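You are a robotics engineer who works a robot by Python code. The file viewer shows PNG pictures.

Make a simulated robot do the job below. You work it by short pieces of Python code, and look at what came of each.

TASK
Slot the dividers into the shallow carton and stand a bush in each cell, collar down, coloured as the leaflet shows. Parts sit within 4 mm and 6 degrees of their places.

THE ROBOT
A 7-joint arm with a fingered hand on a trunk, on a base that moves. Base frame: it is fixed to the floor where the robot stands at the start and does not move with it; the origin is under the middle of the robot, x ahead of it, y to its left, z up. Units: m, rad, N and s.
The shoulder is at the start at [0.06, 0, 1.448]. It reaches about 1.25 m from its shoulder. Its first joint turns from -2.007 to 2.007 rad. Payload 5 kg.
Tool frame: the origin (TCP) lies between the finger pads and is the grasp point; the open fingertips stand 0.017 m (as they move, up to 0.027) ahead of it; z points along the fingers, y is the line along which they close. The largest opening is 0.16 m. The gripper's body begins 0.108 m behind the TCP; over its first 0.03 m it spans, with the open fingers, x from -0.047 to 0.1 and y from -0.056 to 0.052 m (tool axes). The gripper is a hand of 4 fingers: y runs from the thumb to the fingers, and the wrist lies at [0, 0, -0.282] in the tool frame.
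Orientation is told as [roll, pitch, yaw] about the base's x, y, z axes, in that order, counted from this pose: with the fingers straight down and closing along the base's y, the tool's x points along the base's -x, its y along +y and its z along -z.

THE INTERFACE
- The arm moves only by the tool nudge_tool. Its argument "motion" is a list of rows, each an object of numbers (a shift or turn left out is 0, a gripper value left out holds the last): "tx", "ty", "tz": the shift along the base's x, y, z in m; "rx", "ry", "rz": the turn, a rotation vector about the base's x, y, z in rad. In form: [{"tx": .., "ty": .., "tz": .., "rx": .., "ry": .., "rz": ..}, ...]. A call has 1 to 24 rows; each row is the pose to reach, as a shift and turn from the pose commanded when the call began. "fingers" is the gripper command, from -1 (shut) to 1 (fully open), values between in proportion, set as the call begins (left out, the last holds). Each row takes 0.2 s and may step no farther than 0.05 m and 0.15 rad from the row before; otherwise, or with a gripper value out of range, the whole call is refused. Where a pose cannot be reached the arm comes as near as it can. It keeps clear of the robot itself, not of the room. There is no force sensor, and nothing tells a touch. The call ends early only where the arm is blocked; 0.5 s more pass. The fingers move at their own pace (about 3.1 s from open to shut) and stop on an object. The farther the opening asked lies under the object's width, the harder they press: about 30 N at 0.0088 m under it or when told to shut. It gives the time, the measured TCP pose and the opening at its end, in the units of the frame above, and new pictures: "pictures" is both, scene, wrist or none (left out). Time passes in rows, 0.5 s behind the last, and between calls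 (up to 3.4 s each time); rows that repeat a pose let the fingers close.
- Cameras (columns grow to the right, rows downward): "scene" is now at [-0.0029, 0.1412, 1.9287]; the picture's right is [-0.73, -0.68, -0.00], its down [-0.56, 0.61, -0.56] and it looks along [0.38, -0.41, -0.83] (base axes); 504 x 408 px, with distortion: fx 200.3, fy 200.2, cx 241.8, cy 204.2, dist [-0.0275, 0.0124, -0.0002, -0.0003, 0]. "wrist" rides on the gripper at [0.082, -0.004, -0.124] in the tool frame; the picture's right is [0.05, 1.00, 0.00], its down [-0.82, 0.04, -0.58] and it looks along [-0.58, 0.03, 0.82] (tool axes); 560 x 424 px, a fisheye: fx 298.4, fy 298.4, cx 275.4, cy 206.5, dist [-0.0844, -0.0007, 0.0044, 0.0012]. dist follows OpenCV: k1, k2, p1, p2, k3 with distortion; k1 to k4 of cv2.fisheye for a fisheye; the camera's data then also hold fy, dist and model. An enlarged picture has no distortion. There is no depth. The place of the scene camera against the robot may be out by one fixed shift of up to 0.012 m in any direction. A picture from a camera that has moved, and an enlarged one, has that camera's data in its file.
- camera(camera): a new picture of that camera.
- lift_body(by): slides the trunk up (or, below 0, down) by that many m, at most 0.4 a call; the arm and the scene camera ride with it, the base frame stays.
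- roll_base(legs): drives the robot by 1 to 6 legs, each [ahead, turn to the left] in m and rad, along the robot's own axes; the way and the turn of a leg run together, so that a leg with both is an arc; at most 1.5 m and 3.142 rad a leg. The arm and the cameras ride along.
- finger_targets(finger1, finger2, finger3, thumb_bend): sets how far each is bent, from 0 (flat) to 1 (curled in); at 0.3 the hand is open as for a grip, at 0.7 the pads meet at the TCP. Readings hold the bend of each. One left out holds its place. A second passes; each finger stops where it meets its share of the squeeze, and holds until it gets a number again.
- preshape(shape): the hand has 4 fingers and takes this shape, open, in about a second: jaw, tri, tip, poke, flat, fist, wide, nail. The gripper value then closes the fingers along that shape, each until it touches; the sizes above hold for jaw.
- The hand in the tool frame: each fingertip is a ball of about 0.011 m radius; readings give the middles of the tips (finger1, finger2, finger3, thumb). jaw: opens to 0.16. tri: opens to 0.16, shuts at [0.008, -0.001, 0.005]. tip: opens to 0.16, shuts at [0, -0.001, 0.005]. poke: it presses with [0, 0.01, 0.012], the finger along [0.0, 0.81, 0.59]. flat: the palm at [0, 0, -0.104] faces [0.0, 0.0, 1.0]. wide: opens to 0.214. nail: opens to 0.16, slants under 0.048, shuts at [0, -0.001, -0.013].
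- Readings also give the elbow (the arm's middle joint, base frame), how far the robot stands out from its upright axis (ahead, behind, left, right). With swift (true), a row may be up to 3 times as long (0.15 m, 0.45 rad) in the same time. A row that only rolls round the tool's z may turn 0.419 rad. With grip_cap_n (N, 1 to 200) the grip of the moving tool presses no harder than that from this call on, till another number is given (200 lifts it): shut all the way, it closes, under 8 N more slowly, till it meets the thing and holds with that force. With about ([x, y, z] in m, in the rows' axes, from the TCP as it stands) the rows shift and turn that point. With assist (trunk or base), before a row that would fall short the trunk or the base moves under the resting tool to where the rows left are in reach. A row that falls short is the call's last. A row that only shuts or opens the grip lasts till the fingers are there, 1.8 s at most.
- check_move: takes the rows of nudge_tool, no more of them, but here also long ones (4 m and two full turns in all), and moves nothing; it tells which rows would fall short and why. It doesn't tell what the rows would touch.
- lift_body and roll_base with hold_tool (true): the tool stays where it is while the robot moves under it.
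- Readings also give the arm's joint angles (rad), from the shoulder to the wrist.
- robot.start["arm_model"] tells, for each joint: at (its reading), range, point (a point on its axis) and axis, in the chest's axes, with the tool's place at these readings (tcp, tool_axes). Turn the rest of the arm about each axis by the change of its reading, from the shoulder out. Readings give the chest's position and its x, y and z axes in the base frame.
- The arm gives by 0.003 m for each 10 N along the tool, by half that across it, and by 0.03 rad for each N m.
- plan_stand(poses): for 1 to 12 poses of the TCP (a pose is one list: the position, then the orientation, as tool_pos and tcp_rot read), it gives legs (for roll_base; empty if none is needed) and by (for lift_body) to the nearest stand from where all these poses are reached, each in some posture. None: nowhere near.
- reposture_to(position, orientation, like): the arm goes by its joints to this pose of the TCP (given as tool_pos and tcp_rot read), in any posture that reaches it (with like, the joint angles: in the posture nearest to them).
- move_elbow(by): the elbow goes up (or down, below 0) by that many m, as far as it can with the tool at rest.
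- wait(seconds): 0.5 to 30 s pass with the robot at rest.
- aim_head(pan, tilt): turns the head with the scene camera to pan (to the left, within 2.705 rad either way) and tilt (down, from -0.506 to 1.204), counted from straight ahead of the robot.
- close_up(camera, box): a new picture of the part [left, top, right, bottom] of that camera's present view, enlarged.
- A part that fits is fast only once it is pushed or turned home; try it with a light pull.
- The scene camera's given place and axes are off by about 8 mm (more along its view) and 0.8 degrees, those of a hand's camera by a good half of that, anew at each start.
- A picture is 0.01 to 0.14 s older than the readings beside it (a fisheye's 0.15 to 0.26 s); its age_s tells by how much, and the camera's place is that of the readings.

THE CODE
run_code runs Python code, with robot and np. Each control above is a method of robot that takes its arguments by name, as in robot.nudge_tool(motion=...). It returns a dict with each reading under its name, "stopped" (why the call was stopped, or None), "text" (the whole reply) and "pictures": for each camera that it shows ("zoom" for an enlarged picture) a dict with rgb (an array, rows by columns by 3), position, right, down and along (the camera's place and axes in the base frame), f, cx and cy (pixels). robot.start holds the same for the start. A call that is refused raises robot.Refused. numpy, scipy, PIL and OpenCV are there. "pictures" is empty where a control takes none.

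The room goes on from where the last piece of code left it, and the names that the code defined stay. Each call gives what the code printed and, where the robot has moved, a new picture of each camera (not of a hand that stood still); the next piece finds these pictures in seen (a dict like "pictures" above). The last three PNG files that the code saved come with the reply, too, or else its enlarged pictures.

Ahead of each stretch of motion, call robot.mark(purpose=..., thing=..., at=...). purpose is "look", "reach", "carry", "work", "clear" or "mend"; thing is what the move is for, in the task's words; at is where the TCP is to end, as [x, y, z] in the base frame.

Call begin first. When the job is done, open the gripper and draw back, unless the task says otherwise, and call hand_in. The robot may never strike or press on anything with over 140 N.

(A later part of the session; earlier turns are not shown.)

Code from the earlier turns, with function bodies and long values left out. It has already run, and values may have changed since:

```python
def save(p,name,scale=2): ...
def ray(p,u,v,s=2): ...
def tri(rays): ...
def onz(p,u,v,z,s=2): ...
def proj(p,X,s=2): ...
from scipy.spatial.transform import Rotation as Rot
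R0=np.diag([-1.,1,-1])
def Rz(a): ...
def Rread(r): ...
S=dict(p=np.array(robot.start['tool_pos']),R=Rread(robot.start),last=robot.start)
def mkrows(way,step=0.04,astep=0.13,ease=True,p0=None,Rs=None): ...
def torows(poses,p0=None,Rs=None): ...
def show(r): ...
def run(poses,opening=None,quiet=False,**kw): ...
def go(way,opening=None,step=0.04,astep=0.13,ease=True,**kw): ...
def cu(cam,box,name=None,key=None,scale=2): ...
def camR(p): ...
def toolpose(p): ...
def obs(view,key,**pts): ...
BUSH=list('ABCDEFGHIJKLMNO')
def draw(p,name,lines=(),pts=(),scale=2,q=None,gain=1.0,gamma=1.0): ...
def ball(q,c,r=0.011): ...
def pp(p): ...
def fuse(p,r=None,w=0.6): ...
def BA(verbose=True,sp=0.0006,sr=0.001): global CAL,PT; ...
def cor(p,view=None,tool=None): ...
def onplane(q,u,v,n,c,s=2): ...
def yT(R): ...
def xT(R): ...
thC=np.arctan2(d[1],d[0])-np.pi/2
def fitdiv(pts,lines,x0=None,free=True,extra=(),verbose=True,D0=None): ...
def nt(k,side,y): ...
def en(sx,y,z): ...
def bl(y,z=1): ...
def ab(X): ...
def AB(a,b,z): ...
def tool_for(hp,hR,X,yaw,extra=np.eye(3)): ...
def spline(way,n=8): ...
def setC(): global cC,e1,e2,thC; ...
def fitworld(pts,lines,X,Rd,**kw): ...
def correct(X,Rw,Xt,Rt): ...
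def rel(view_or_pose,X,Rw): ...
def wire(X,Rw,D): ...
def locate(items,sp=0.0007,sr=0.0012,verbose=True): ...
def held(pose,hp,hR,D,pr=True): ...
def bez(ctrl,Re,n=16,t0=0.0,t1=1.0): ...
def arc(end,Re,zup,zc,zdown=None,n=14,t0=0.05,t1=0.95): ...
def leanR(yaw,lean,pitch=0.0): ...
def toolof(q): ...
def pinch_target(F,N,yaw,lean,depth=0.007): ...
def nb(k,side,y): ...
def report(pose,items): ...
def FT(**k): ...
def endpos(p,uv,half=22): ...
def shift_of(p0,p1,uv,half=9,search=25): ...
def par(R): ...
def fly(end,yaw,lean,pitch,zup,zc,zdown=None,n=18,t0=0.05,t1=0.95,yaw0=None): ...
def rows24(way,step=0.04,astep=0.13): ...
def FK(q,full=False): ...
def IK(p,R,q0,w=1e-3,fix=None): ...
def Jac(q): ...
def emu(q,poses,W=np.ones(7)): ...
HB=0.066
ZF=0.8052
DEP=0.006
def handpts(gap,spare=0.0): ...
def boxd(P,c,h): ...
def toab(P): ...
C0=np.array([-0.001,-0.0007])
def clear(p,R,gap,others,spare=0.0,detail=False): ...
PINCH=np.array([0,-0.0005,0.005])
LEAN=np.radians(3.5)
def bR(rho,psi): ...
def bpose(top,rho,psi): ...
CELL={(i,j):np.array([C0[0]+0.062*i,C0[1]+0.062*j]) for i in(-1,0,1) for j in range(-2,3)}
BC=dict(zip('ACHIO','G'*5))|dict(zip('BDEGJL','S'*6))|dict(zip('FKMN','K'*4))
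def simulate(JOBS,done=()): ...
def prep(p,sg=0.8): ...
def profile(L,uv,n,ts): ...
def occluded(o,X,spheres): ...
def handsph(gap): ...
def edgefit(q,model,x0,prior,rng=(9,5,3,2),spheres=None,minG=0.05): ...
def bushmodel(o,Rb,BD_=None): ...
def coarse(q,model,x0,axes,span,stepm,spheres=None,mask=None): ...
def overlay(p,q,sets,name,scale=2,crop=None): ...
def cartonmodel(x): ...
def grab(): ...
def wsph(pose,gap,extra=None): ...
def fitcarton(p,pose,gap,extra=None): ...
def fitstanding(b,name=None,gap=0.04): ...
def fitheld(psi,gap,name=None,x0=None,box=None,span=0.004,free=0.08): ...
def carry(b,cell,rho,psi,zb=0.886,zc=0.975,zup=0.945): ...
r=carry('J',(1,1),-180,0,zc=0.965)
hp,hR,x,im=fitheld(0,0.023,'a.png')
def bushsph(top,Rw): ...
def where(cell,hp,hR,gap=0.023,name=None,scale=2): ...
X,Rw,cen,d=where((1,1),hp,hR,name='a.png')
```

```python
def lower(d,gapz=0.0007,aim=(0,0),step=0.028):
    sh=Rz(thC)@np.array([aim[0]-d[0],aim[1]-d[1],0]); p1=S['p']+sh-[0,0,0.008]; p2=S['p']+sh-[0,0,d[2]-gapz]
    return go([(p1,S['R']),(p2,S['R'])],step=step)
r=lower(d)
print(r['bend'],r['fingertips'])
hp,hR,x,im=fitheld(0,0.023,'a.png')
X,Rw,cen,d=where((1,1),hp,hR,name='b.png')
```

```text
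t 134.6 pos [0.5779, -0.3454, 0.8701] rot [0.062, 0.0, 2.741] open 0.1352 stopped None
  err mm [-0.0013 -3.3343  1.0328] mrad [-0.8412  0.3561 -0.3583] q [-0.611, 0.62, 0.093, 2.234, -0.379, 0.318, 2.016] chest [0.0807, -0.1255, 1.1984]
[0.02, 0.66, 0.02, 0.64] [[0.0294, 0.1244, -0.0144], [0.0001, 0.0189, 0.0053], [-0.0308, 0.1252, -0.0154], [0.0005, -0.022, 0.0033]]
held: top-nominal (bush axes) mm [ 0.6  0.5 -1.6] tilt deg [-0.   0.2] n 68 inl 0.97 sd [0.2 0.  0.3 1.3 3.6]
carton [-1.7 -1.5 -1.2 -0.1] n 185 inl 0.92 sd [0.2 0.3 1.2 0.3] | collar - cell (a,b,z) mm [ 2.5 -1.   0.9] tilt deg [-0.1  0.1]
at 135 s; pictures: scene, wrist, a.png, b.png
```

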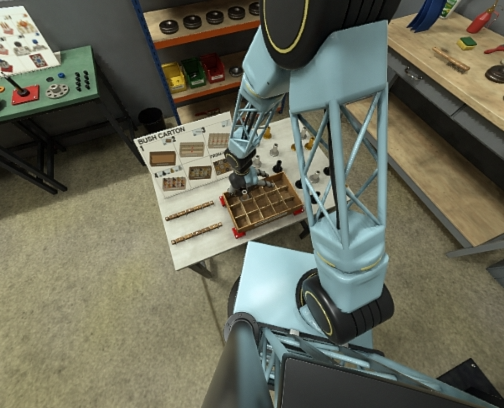

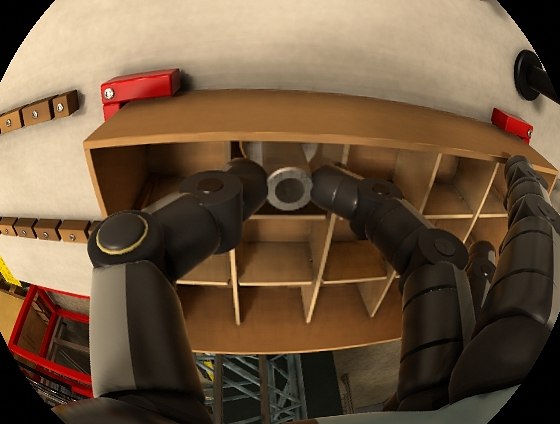

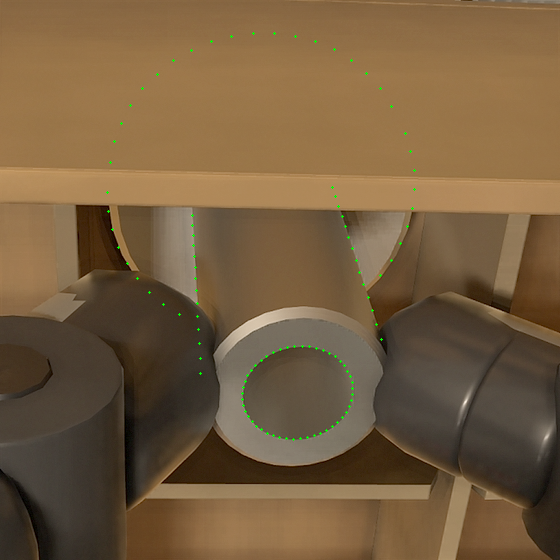

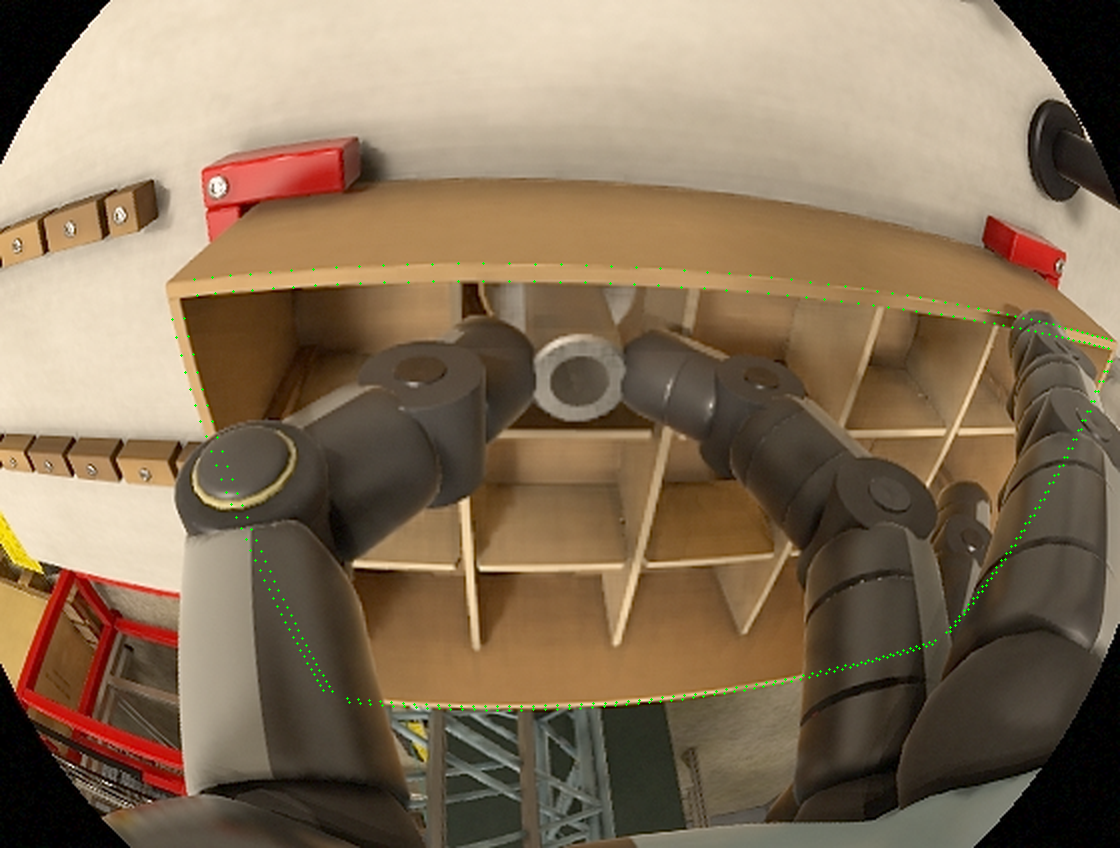

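```python
robot.mark(purpose='clear',thing='silver bush',at=[float(v) for v in S['p']+[0,0,0.07]])
r=run([(S['p'],S['R'])]*1,opening=0.033)
print(r['bend'],r['fingertips'])
hp,hR,x,im=fitheld(0,0.035,'a.png',free=0.004)
X,Rw,cen,d=where((1,1),hp,hR,0.035,name='b.png')
```

```text
t 136.1 pos [0.5798, -0.3461, 0.8686] rot [0.062, 0.0, 2.739] open 0.0341 stopped None
  err mm [ 1.8987 -4.0343 -0.4672] mrad [-0.8409  0.3569 -2.3583] q [-0.613, 0.621, 0.091, 2.234, -0.38, 0.316, 2.018] chest [0.0809, -0.1256, 1.1982]
[0.02, 0.62, 0.02, 0.62] [[0.0294, 0.1244, -0.0144], [0.0004, 0.0252, 0.006], [-0.0308, 0.1252, -0.0154], [-0.0002, -0.0284, 0.0043]]
held: top-nominal (bush axes) mm [ 0.5  0.7 -2.9] tilt deg [ 0.  -0.1] n 82 inl 0.99 sd [0.2 0.  0.3 1.3 2.6]
carton [ 0.3 -1.3 -2.5  0.2] n 186 inl 0.87 sd [0.2 0.4 1.3 0.3] | collar - cell (a,b,z) mm [ 1.9 -0.8  0.8] tilt deg [0.2 0. ]
at 136 s; pictures: scene, wrist, a.png, b.png
```

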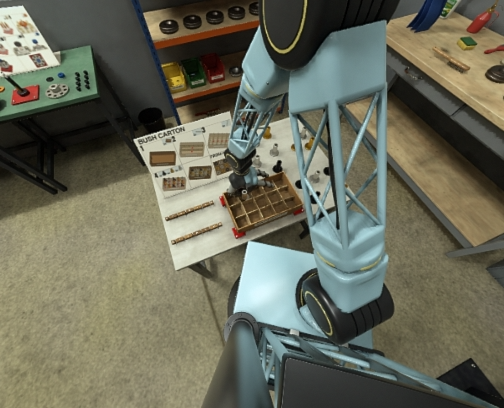

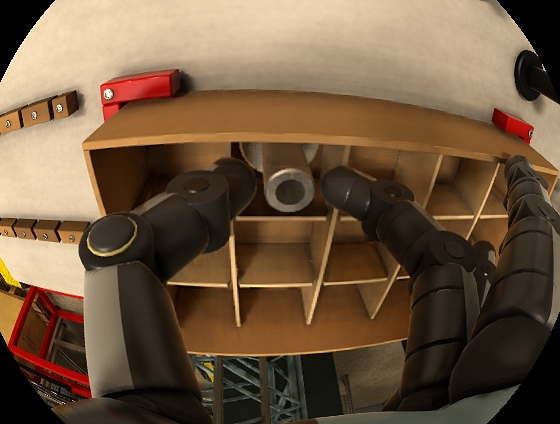

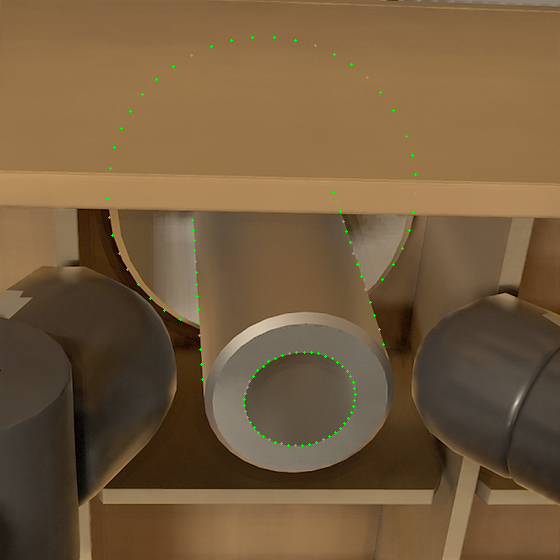

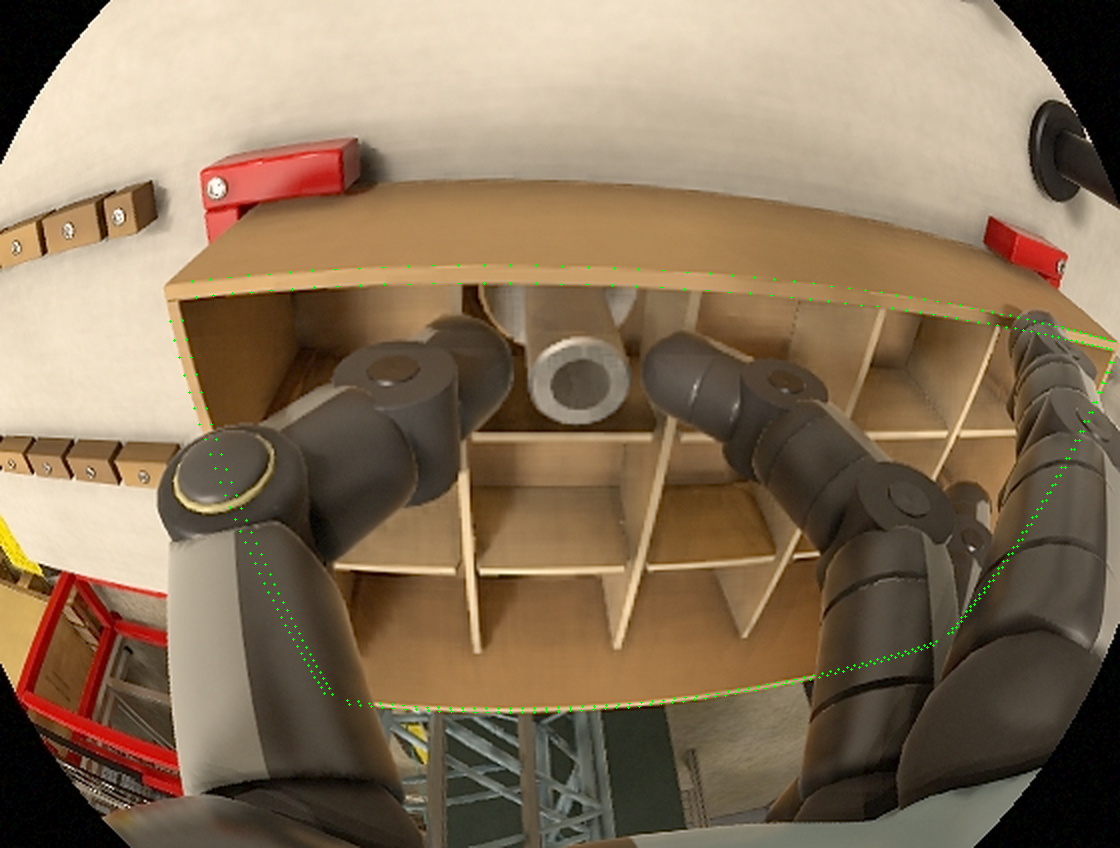

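```python
DONE=[('J',(1,1))]; RES={'J':d.copy()}
NAME={'K':'black','S':'silver','G':'gold'}
def pathclear(rows,gap,skip=(),spare=0.02):
    dn=[x[0] for x in DONE]; oth=[ab(PT[k]) for k in BUSH if k not in dn and k not in skip]+[np.r_[CELL[c],ZF+HB] for k,c in DONE if k not in skip]
    D=[clear(p,R,gap,oth,spare,True) for p,R in rows]; return {k:round(min(x[k] for x in D)*1000,1) for k in D[0]}
def topick(b,rho,psi,gap=0.034,zup=0.905,zc=0.945,up=0.045,do=True):
    gp,gR=bpose(PT[b],rho,psi); yaw=thC+np.radians(rho)
    rows=rows24(fly(gp+[0,0,up],yaw,LEAN*np.cos(np.radians(psi)),np.radians(psi),zup,zc,None),0.04,0.125)
    Q=emu(S['last']['joint angles'],rows); print(len(rows),'rows; clear',pathclear(rows,gap),'q end',np.round(Q[-1],2),'max|q7|',np.abs(Q[:,6]).max().round(2),'min q4',Q[:,3].min().round(2))
    if not do: return rows
    robot.mark(purpose='reach',thing=NAME[BC[b]]+' bush',at=[float(v) for v in gp])
    r=run(rows); S['yaw']=yaw; return r
r=topick('F',-180,0)
top,pose,info,im=fitstanding('F','a.png',0.035)
```

```text
9 rows; clear {'wall': np.float64(19.1), 'div': np.float64(25.3), 'leaf': np.float64(126.8), 'gus': np.float64(167.4), 'bush': np.float64(9.8)} q end [-0.15  0.67  0.19  1.93 -0.34  0.56  1.55] max|q7| 2.0 min q4 1.93
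t 138.8 pos [0.5777, -0.5969, 0.9124] rot [0.062, 0.0, 2.739] open 0.0316 stopped None
  err mm [ 0.8391 -3.1101  1.2333] mrad [-0.8409  0.3569 -2.3583] q [-0.141, 0.677, 0.195, 1.922, -0.347, 0.562, 1.559] chest [0.0808, -0.1256, 1.1977]
F seen minus stored mm [-0.7  0.1  0.9] n 112 inl 0.95
at 139 s; pictures: scene, wrist, a.png
```

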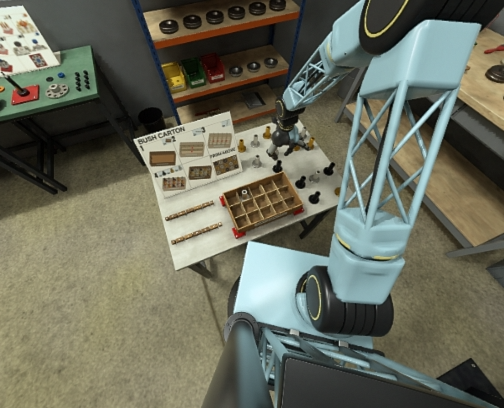

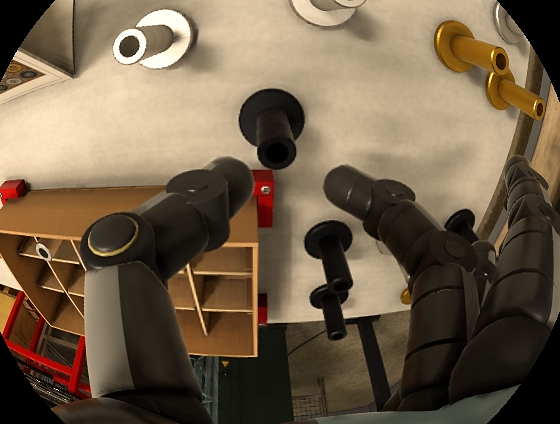

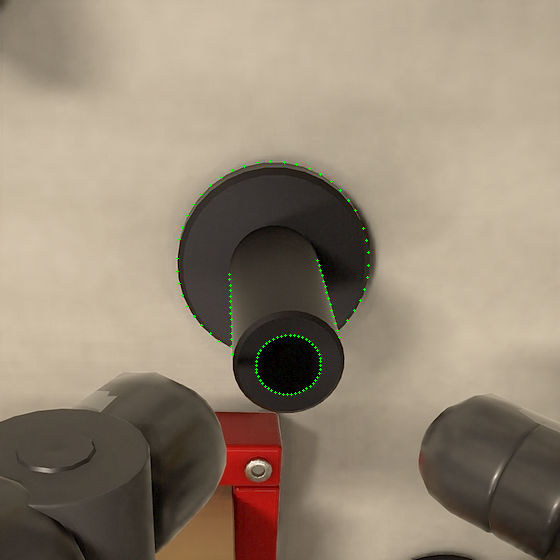

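```python
def down(b,rho,psi,top,pose,opening=0.04,name='a.png'):
    gp,gR=bpose(top,rho,psi); tp,tR=correct(pose[0],pose[1],gp,gR)
    r=go([(tp,tR)],opening,step=0.025)
    hp,hR,x,im=fitheld(psi,opening,name,free=0.004)
    Rb=(bR(0,psi)@R0).T@(Rz(thC)@R0); off=Rb.T@(hp-(PINCH-Rb[:,2]*DEP)); return off
def grip(psi,opening=0.0185,name='a.png'):
    r=run([(S['p'],S['R'])]*2,opening=opening,grip_cap_n=20); print(r['bend'],r['fingertips'])
    return fitheld(psi,0.023,name)
off=down('F',-180,0,top,pose)
if abs(off[0])<0.002 and abs(off[1])<0.003 and abs(off[2])<0.0025: hp,hR,x,im=grip(0)
```

```text
t 140.0 pos [0.5744, -0.5947, 0.8643] rot [0.062, 0.0, 2.739] open 0.038 stopped None
  err mm [-0.4703 -3.8927 -1.6924] mrad [-1.1277  1.1324 -3.9533] q [-0.175, 0.747, 0.154, 1.93, -0.365, 0.478, 1.581] chest [0.0808, -0.1257, 1.1977]
held: top-nominal (bush axes) mm [ 2.4  0.7 -2.1] tilt deg [-0.1 -0.2] n 110 inl 0.95 sd [0.1 0.  0.2 1.  1.6]
at 140 s; pictures: scene, wrist, a.png
```

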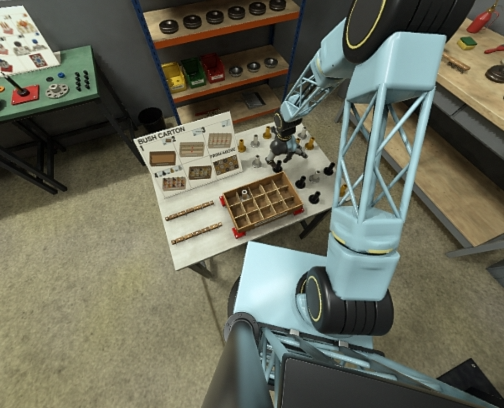

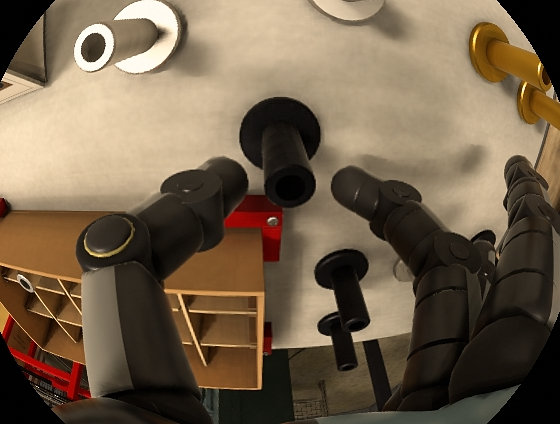

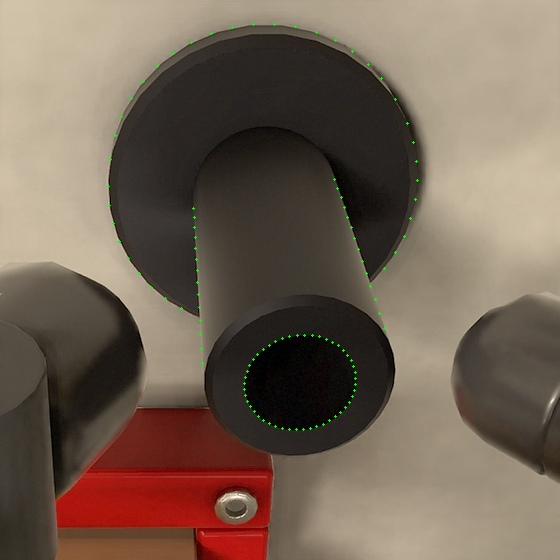

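```python
def grip(rho,psi,off,opening=0.0185,name='a.png',k=0.8):
    sh=Rz(thC+np.radians(rho))@R0@off*k
    r=run([(S['p']+sh,S['R'])]*2,opening=opening,grip_cap_n=20); print(r['bend'],r['fingertips'])
    return fitheld(psi,0.023,name)
print(Rz(-thC)@Rz(thC-np.pi)@R0@off*1000)
hp,hR,x,im=grip(-180,0,off)
```

```text
[ 2.401  -0.6532  2.1132]
t 140.9 pos [0.5751, -0.5939, 0.865] rot [0.062, 0.0, 2.739] open 0.0208 stopped None
  err mm [-1.3357 -1.8631 -2.683 ] mrad [-1.1277  1.1324 -3.9533] q [-0.175, 0.747, 0.155, 1.925, -0.363, 0.485, 1.58] chest [0.0808, -0.1257, 1.1977]
[0.03, 0.66, 0.03, 0.65] [[0.0303, 0.1238, -0.0144], [-0.0004, 0.0187, 0.0055], [-0.0294, 0.1231, -0.0145], [-0.0001, -0.0231, 0.0039]]
held: top-nominal (bush axes) mm [ 0.6 -0.1 -0.8] tilt deg [-0.  -0.3] n 97 inl 0.96 sd [0.2 0.  0.3 1.1 2. ]
at 141 s; pictures: scene, wrist, a.png
```

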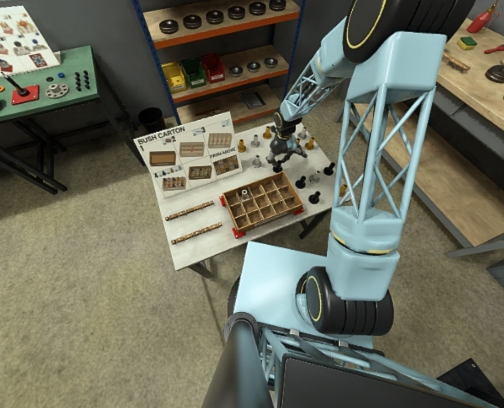

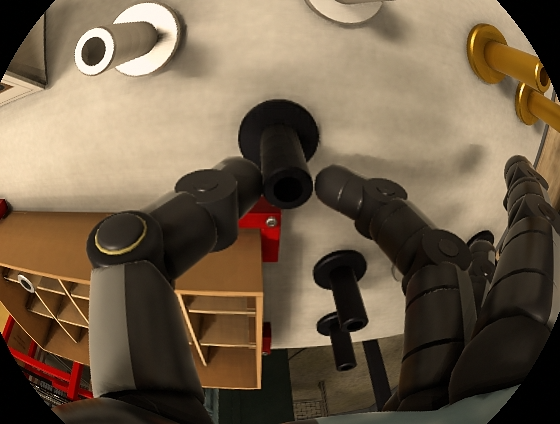

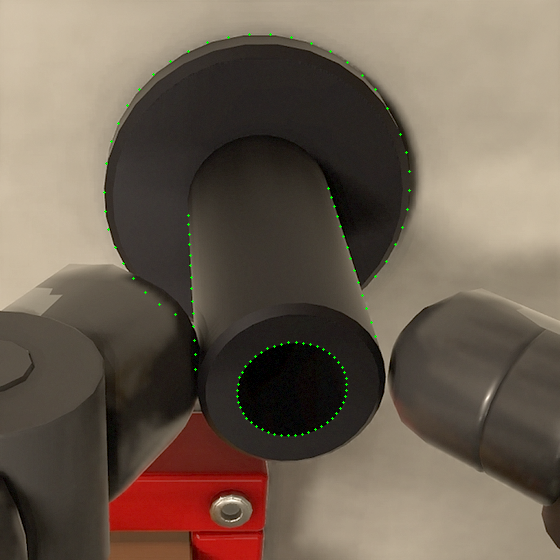

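```python
r=robot.camera(camera='wrist'); print(r['text']); print({k:v for k,v in r['pictures']['wrist'].items() if k!='rgb'})
hp,hR,x,im=fitheld(0,0.023,'a.png')
```

```text
taken
{'position': array([ 0.6561, -0.6157,  0.99  ]), 'right': array([-0.3406, -0.9382,  0.0618]), 'down': array([-0.7539,  0.3118,  0.5783]), 'along': array([-0.5618,  0.1504, -0.8135]), 'f': 298.4, 'cx': 275.4, 'cy': 206.5, 'fy': 298.4, 'dist': array([-0.0844, -0.0007,  0.0044,  0.0012]), 'model': 'fisheye', 'age_s': 0.191}
held: top-nominal (bush axes) mm [ 0.6 -0.1 -0.8] tilt deg [-0.  -0.3] n 97 inl 0.96 sd [0.2 0.  0.3 1.1 2. ]
at 141 s; pictures: a.png
```

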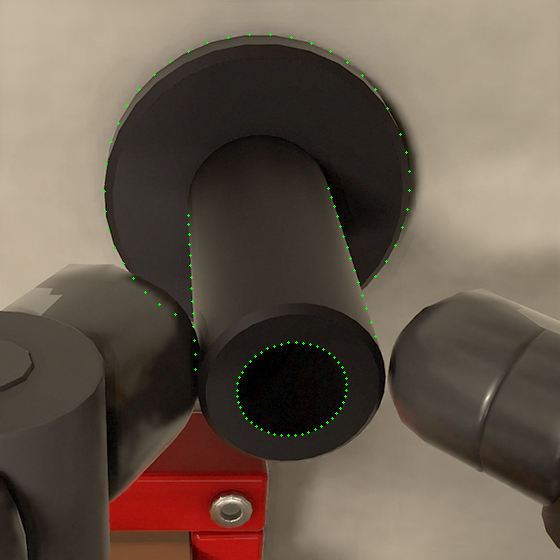

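```python
def soft(rows,f=0.88):
    (a,Ra),(b,Rb)=(rows[-2] if len(rows)>1 else (S['p'],S['R'])),rows[-1]
    return rows[:-1]+[(a+(b-a)*f,Rot.from_rotvec(Rot.from_matrix(Rb@Ra.T).as_rotvec()*f).as_matrix()@Ra),rows[-1]]
def bushclear(rows,hp,hR,b):
    """least gap of the carried collar to rim and to other bushes"""
    dn=[x[0] for x in DONE]; oth=np.array([ab(PT[k]) for k in BUSH if k not in dn and k!=b]+[np.r_[CELL[c],ZF+HB] for k,c in DONE]); m1=m2=1
    for (p0,Ra),(p1,Rb) in zip([(S['p'],S['R'])]+rows[:-1],rows):
        for t in (0.25,0.5,0.75,1):
            p=p0+(p1-p0)*t; Rt=(Ra if t<0.5 else Rb)@R0; c=ab(p+Rt@(hp+hR[:,2]*HB))
            dr=np.linalg.norm(oth[:,:2]-c[:2],axis=1)-0.038; dz=c[2]-oth[:,2]; m1=min(m1,np.maximum(dr,dz).min())
            dr=np.linalg.norm(np.maximum(np.abs(c[:2]-C0[:2])-[0.0953,0.1573],0))-0.026; m2=min(m2,max(dr,c[2]-0.8773))
    return round(m1*1000,1),round(m2*1000,1)
def carry(b,cell,rho,psi,hp,hR,zb=0.886,zc=0.97,zup=0.945,do=True):
    tgt=AB(*CELL[cell],zb+HB); p,R=bpose(tgt,rho,psi); yaw=thC+np.radians(rho)
    rows=soft(rows24(fly(p,yaw,LEAN*np.cos(np.radians(psi)),np.radians(psi),zup,zc,None),0.035,0.12))
    Q=emu(S['last']['joint angles'],rows); print(len(rows),'rows; hand',pathclear(rows,0.023,(b,)),'collar',bushclear(rows,hp,hR,b),'q end',np.round(Q[-1],2),'max|q7|',np.abs(Q[:,6]).max().round(2))
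    if not do: return rows
    robot.mark(purpose='carry',thing=NAME[BC[b]]+' bush',at=[float(v) for v in p-[0,0,zb-ZF]])
    r=run(rows); S['yaw']=yaw; print(r['bend'],r['fingertips'])
    return r
r=carry('F',(1,0),-180,0,hp,hR)
hp,hR,x,im=fitheld(0,0.023,'a.png')
X,Rw,cen,d=where((1,0),hp,hR)
```

```text
10 rows; hand {'wall': np.float64(50.9), 'div': np.float64(64.2), 'leaf': np.float64(141.6), 'gus': np.float64(184.4), 'bush': np.float64(64.6)} collar (np.float64(23.9), np.float64(9.5)) q end [-0.39  0.45  0.2   2.25 -0.33  0.47  1.84] max|q7| 1.84
t 143.4 pos [0.5553, -0.4025, 0.9507] rot [0.064, -0.002, 2.739] open 0.0214 stopped None
  err mm [ 2.0725 -1.8519 -0.3212] mrad [-1.9004  2.9794 -2.3554] q [-0.387, 0.461, 0.206, 2.241, -0.347, 0.471, 1.854] chest [0.0809, -0.1258, 1.1984]
[0.26, 0.66, 0.27, 0.64] [[0.0308, 0.0951, 0.0039], [-0.0001, 0.0197, 0.0067], [-0.0295, 0.0935, 0.0054], [-0.0001, -0.0231, 0.0039]]
held: top-nominal (bush axes) mm [ 0.7  0.6 -1.4] tilt deg [ 0.5 -0.5] n 96 inl 0.99 sd [0.2 0.  0.3 1.  2. ]
carton [-0.8 -1.3 -1.  -0.4] n 263 inl 0.99 sd [0.1 0.2 1.3 0.2] | collar - cell (a,b,z) mm [ 2.7 -0.3 81.6] tilt deg [ 0.6 -0.3]
at 143 s; pictures: scene, wrist, a.png
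```

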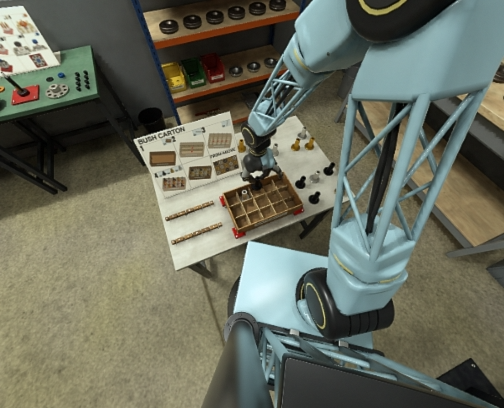

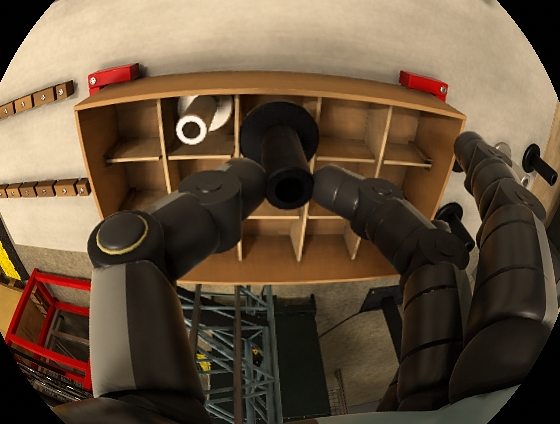

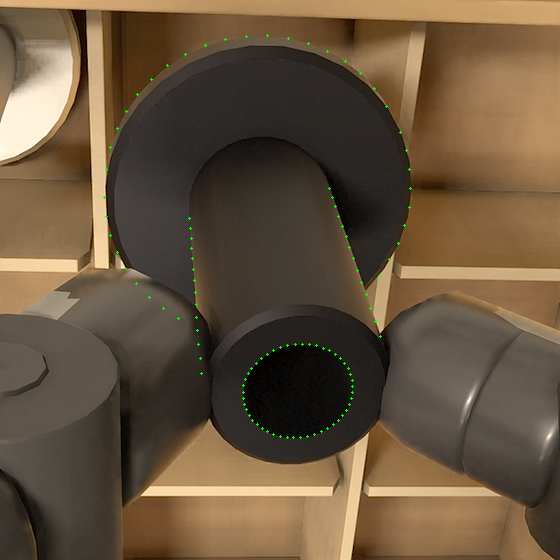

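```python
FT(finger1=0,finger3=0)
hp,hR,x,im=fitheld(0,0.023)
X,Rw,cen,d=where((1,0),hp,hR)
def lower(d,gapz=0.0016,aim=(0,0),step=0.028):
    sh=Rz(thC)@np.array([aim[0]-d[0],aim[1]-d[1],0]); p1=S['p']+sh-[0,0,0.008]; p2=S['p']+sh-[0,0,d[2]-gapz]
    return run(soft(mkrows([(p1,S['R']),(p2,S['R'])],step),0.8))
assert np.abs(d[:2]).max()<0.005
r=lower(d)
print(r['bend'],r['fingertips'])
hp2,hR2,x,im=fitheld(0,0.023,'a.png',x0=x,span=0.001)
X,Rw,cen,d=where((1,0),hp,hR)
```

```text
t 144.4 tips [[0.0299, 0.1195, -0.0116], [-0.0001, 0.0197, 0.0067], [-0.0302, 0.1213, -0.012], [-0.0001, -0.0231, 0.0039]] [0.06, 0.66, 0.05, 0.64] None
held: top-nominal (bush axes) mm [ 0.7  0.6 -1.4] tilt deg [ 0.5 -0.4] n 96 inl 0.98 sd [0.2 0.  0.3 1.1 2. ]
carton [-0.2 -1.3 -1.8 -0.4] n 272 inl 1.0 sd [0.1 0.2 1.3 0.2] | collar - cell (a,b,z) mm [ 2.4 -0.3 81.7] tilt deg [ 0.4 -0.3]
t 145.8 pos [0.5526, -0.3997, 0.8701] rot [0.064, 0.0, 2.739] open 0.1351 stopped None
  err mm [ 1.4183 -0.2588 -0.7922] mrad [-2.6819  1.1384 -2.3583] q [-0.483, 0.616, 0.098, 2.246, -0.408, 0.305, 1.923] chest [0.081, -0.1256, 1.1985]
[0.03, 0.66, 0.01, 0.64] [[0.0299, 0.123, -0.014], [-0.0001, 0.0197, 0.0067], [-0.0295, 0.1251, -0.0149], [-0.0001, -0.0231, 0.0039]]
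held: top-nominal (bush axes) mm [ 0.9  0.6 -1.6] tilt deg [ 0.5 -0.2] n 77 inl 0.97 sd [0.2 0.  0.3 1.2 3.3]
carton [ 0.3 -2.6 -2.2 -0.3] n 214 inl 0.95 sd [0.2 0.5 1.1 0.3] | collar - cell (a,b,z) mm [-2.2  3.   0.9] tilt deg [ 0.4 -0.4]
at 146 s; pictures: scene, wrist, a.png
```

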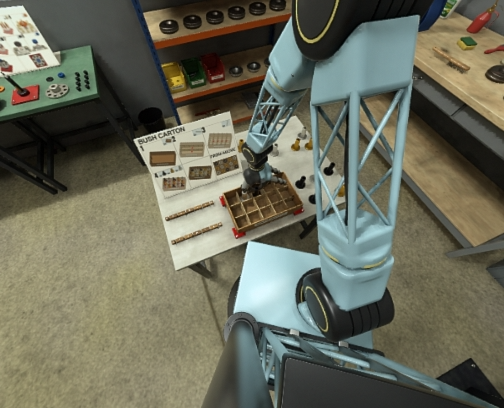

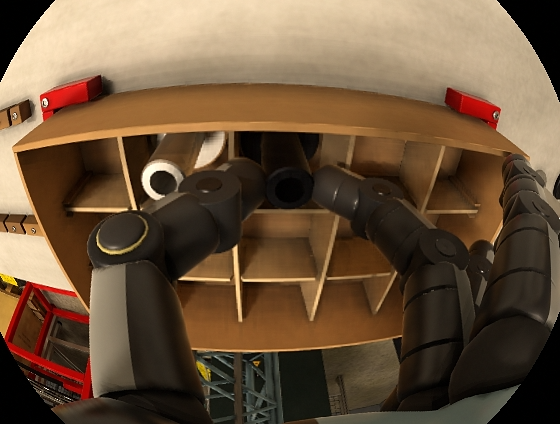

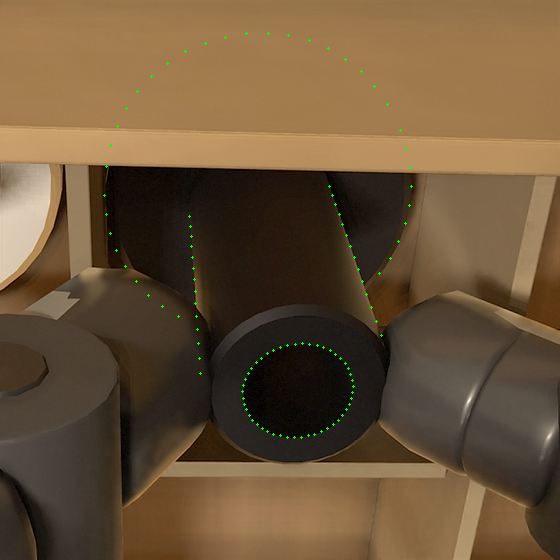

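```python
def gridmodel(o):
    P=[];T=[];Wt=[]
    for s_ in (1,-1):
        for w_ in (0.0915,0.0953):
            t=np.linspace(-0.148,0.148,60); P.append(np.stack([0*t+s_*w_,t,0*t],1)); T.append(np.tile([0,1.,0],(60,1))); Wt.append(np.ones(60))
        for w_ in (0.1535,0.1573):
            t=np.linspace(-0.086,0.086,36); P.append(np.stack([t,0*t+s_*w_,0*t],1)); T.append(np.tile([1.,0,0],(36,1))); Wt.append(np.ones(36))
    nr=sum(len(p) for p in P); zt=0.849-0.8773
    for e in (-0.0015,0.0015):
        for a in (0.031,-0.031):
            t=(np.arange(-2,3)[:,None]*0.062+np.linspace(-0.021,0.021,8)).ravel(); P.append(np.stack([0*t+a+e,t,0*t+zt],1)); T.append(np.tile([0,1.,0],(len(t),1))); Wt.append(np.full(len(t),0.7))
        for b in (-0.093,-0.031,0.031,0.093):
            t=np.linspace(-0.084,0.084,30); P.append(np.stack([t,0*t+b+e,0*t+zt],1)); T.append(np.tile([1.,0,0],(len(t),1))); Wt.append(np.full(len(t),0.7))
    P=np.vstack(P);T=np.vstack(T);Wt=np.concatenate(Wt)
    oc=ab(o)-[C0[0],C0[1],0.8773]; Q=oc+(P-oc)*((0-oc[2])/(P[:,2]-oc[2]))[:,None]
    hid=(np.abs(Q[:,0])>0.0915-0.003)|(np.abs(Q[:,1])>0.1535-0.003); hid[:nr]=False; Wt=np.where(hid,0,Wt)
    def m(x):
        R=Rz(thC+x[2]); Pw=P@R.T
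        if len(x)>4: Pw=Pw@Rot.from_rotvec(Rz(thC)@np.array([x[4],x[5],0])).as_matrix().T
        return AB(x[0],x[1],0.8773+x[3])+Pw,T@R.T,Wt
    return m
def placedsph():
    P=[AB(*CELL[c],z) for k,c in DONE for z in np.linspace(0.83,0.868,6)]; return np.array(P).reshape(-1,3),np.full(len(P),0.016)
def where(cell,hp,hR,gap=0.023,name=None,scale=2):
    pr=grab(); pose=fuse(pr); Rt=pose[1]@R0; X=pose[0]+Rt@hp; Rw=Rt@hR
    e1=bushsph(X,Rw); e2=placedsph(); q=cor(pr,tool=pose); sph=wsph(pose,gap,(np.vstack([e1[0],e2[0]]),np.r_[e1[1],e2[1]])); m=gridmodel(q['position'])
    x0=np.array([C0[0],C0[1],0,0,0,0]); I=np.eye(6)
    x=coarse(q,m,x0,[I[0],I[1]],0.0035,0.0005,sph)
    x,info=edgefit(q,m,x,lambda y:np.r_[(y[:2]-x0[:2])/0.003,y[2]/0.005,y[3]/0.001,y[4:]/0.003],rng=(2,1.5,1.5),spheres=sph)
    Rc=Rot.from_rotvec(Rz(thC)@np.array([x[4],x[5],0])).as_matrix()@Rz(thC+x[2])
    cen=AB(x[0],x[1],0.8773+x[3])+Rc@np.array([cell[0]*0.062,cell[1]*0.062,ZF-0.8773])
    bot=X+Rw[:,2]*HB; d=Rc.T@(bot-cen); tl=Rc.T@(-Rw[:,2])
    print('carton',np.round(x*1000,1),'n',info['n'],'inl',round(info['inl'],2),'sd',np.round(info['sd']*1000,1),'\n | collar - cell (a,b,z) mm',np.round(d*1000,1),'tilt deg',np.round(np.degrees(tl[:2]),1))
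    if name:
        Xm,_,w=m(x); overlay(pr,q,[(q,Xm[(w>0)&~occluded(q['position'],Xm,sph)],'lime')],name,scale)
    return X,Rw,cen,d
X,Rw,cen,d=where((1,0),hp,hR,name='a.png',scale=3)
```

```text
carton [ 0.2 -2.7 -3.8 -0.6  1.8 -1.1] n 398 inl 0.95 sd [0.1 0.2 1.4 0.2 2.4 2. ] 
 | collar - cell (a,b,z) mm [-2.2  3.1  1.1] tilt deg [ 0.4 -0.3]
at 146 s; pictures: a.png
```

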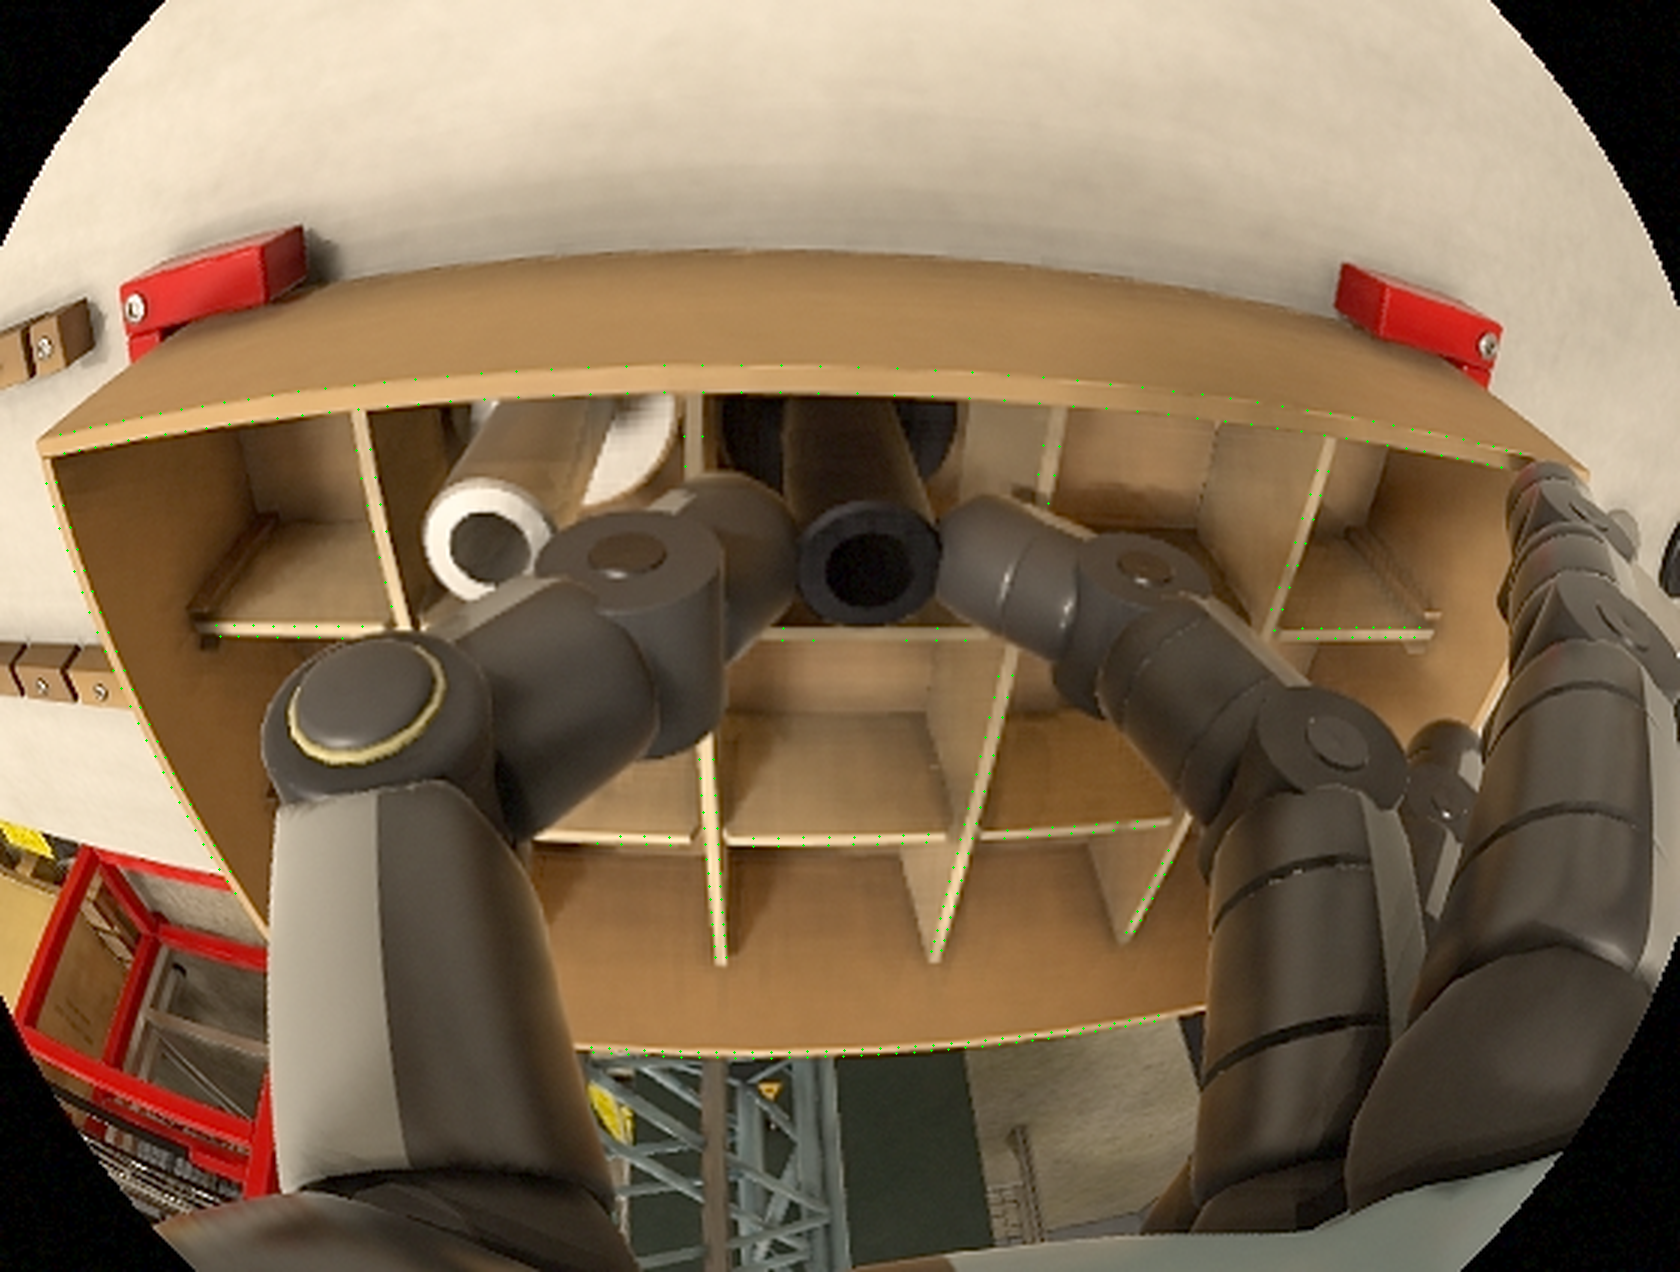

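```python
def trim(d,gapz=0.0013,aim=(0,0),k=1.0):
    sh=Rz(thC)@np.array([(aim[0]-d[0])*k,(aim[1]-d[1])*k,gapz-d[2]])
    return run([(S['p']+sh*[1,1,0.5],S['R']),(S['p']+sh,S['R'])])
r=trim(d,0.0016,k=0.9)
hp2,hR2,x,im=fitheld(0,0.023,'a.png',x0=x,span=0.001)
X,Rw,cen,d=where((1,0),hp,hR)
```

```text
t 146.2 pos [0.5531, -0.4032, 0.8688] rot [0.064, 0.0, 2.739] open 0.1351 stopped None
  err mm [ 1.1997 -0.4439 -2.5953] mrad [-2.6819  1.1384 -2.3583] q [-0.476, 0.618, 0.099, 2.241, -0.408, 0.307, 1.916] chest [0.0809, -0.1259, 1.1984]
held: top-nominal (bush axes) mm [ 1.   0.5 -1.8] tilt deg [ 0.3 -0.3] n 74 inl 0.97 sd [0.2 0.  0.3 1.4 3.3]
carton [ 1.5 -5.3 -3.3  0.5  2.3 -1.2] n 400 inl 0.96 sd [0.1 0.2 1.4 0.2 2.4 2. ] 
 | collar - cell (a,b,z) mm [-1.4  2.3  0.3] tilt deg [ 0.5 -0.2]
at 146 s; pictures: scene, wrist, a.png
```

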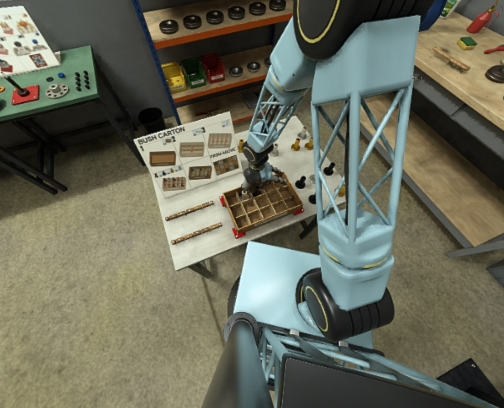

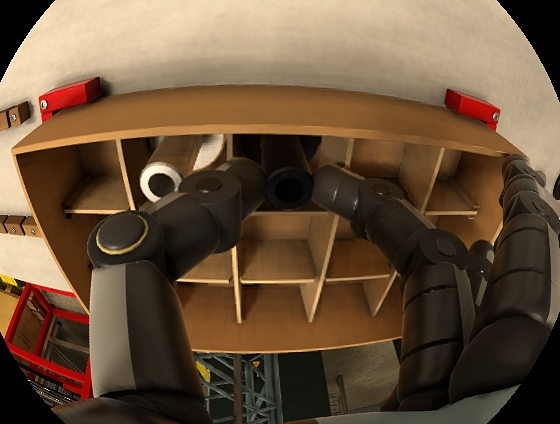

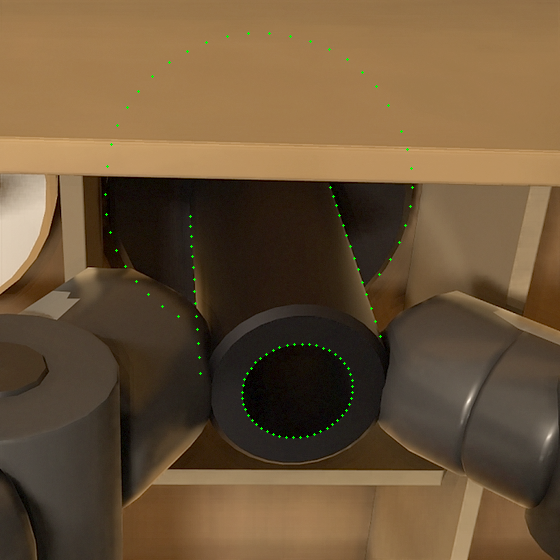

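```python
def release(b,cell,psi,opening=0.033,x0=None):
    robot.mark(purpose='clear',thing=NAME[BC[b]]+' bush',at=[float(v) for v in S['p']+[0,0,0.05]])
    r=run([(S['p'],S['R'])],opening=opening); print(r['bend'])
    hp,hR,x,im=fitheld(psi,opening+0.002,'a.png',x0=x0,span=0.002,free=0.006)
    X,Rw,cen,d=where(cell,hp,hR,opening+0.002)
    DONE.append((b,cell)); RES[b]=d.copy(); return d
d=release('F',(1,0),0)
```

```text
t 147.5 pos [0.5533, -0.4028, 0.869] rot [0.064, 0.0, 2.739] open 0.0323 stopped None
  err mm [ 1.3997 -0.0439 -2.3953] mrad [-2.6819  1.1384 -2.3583] q [-0.478, 0.618, 0.099, 2.241, -0.408, 0.309, 1.918] chest [0.0808, -0.1256, 1.1984]
[0.02, 0.62, 0.0, 0.62]
held: top-nominal (bush axes) mm [ 0.7  0.4 -1.6] tilt deg [ 0.1 -0.1] n 81 inl 1.0 sd [0.2 0.  0.3 1.3 2.5]
carton [-0.7 -2.6 -3.6  0.7  2.2 -0.7] n 408 inl 0.96 sd [0.2 0.2 1.5 0.2 2.4 2.1] 
 | collar - cell (a,b,z) mm [ 1.2 -0.3  0.6] tilt deg [0.1 0.2]
at 148 s; pictures: scene, wrist, a.png
```

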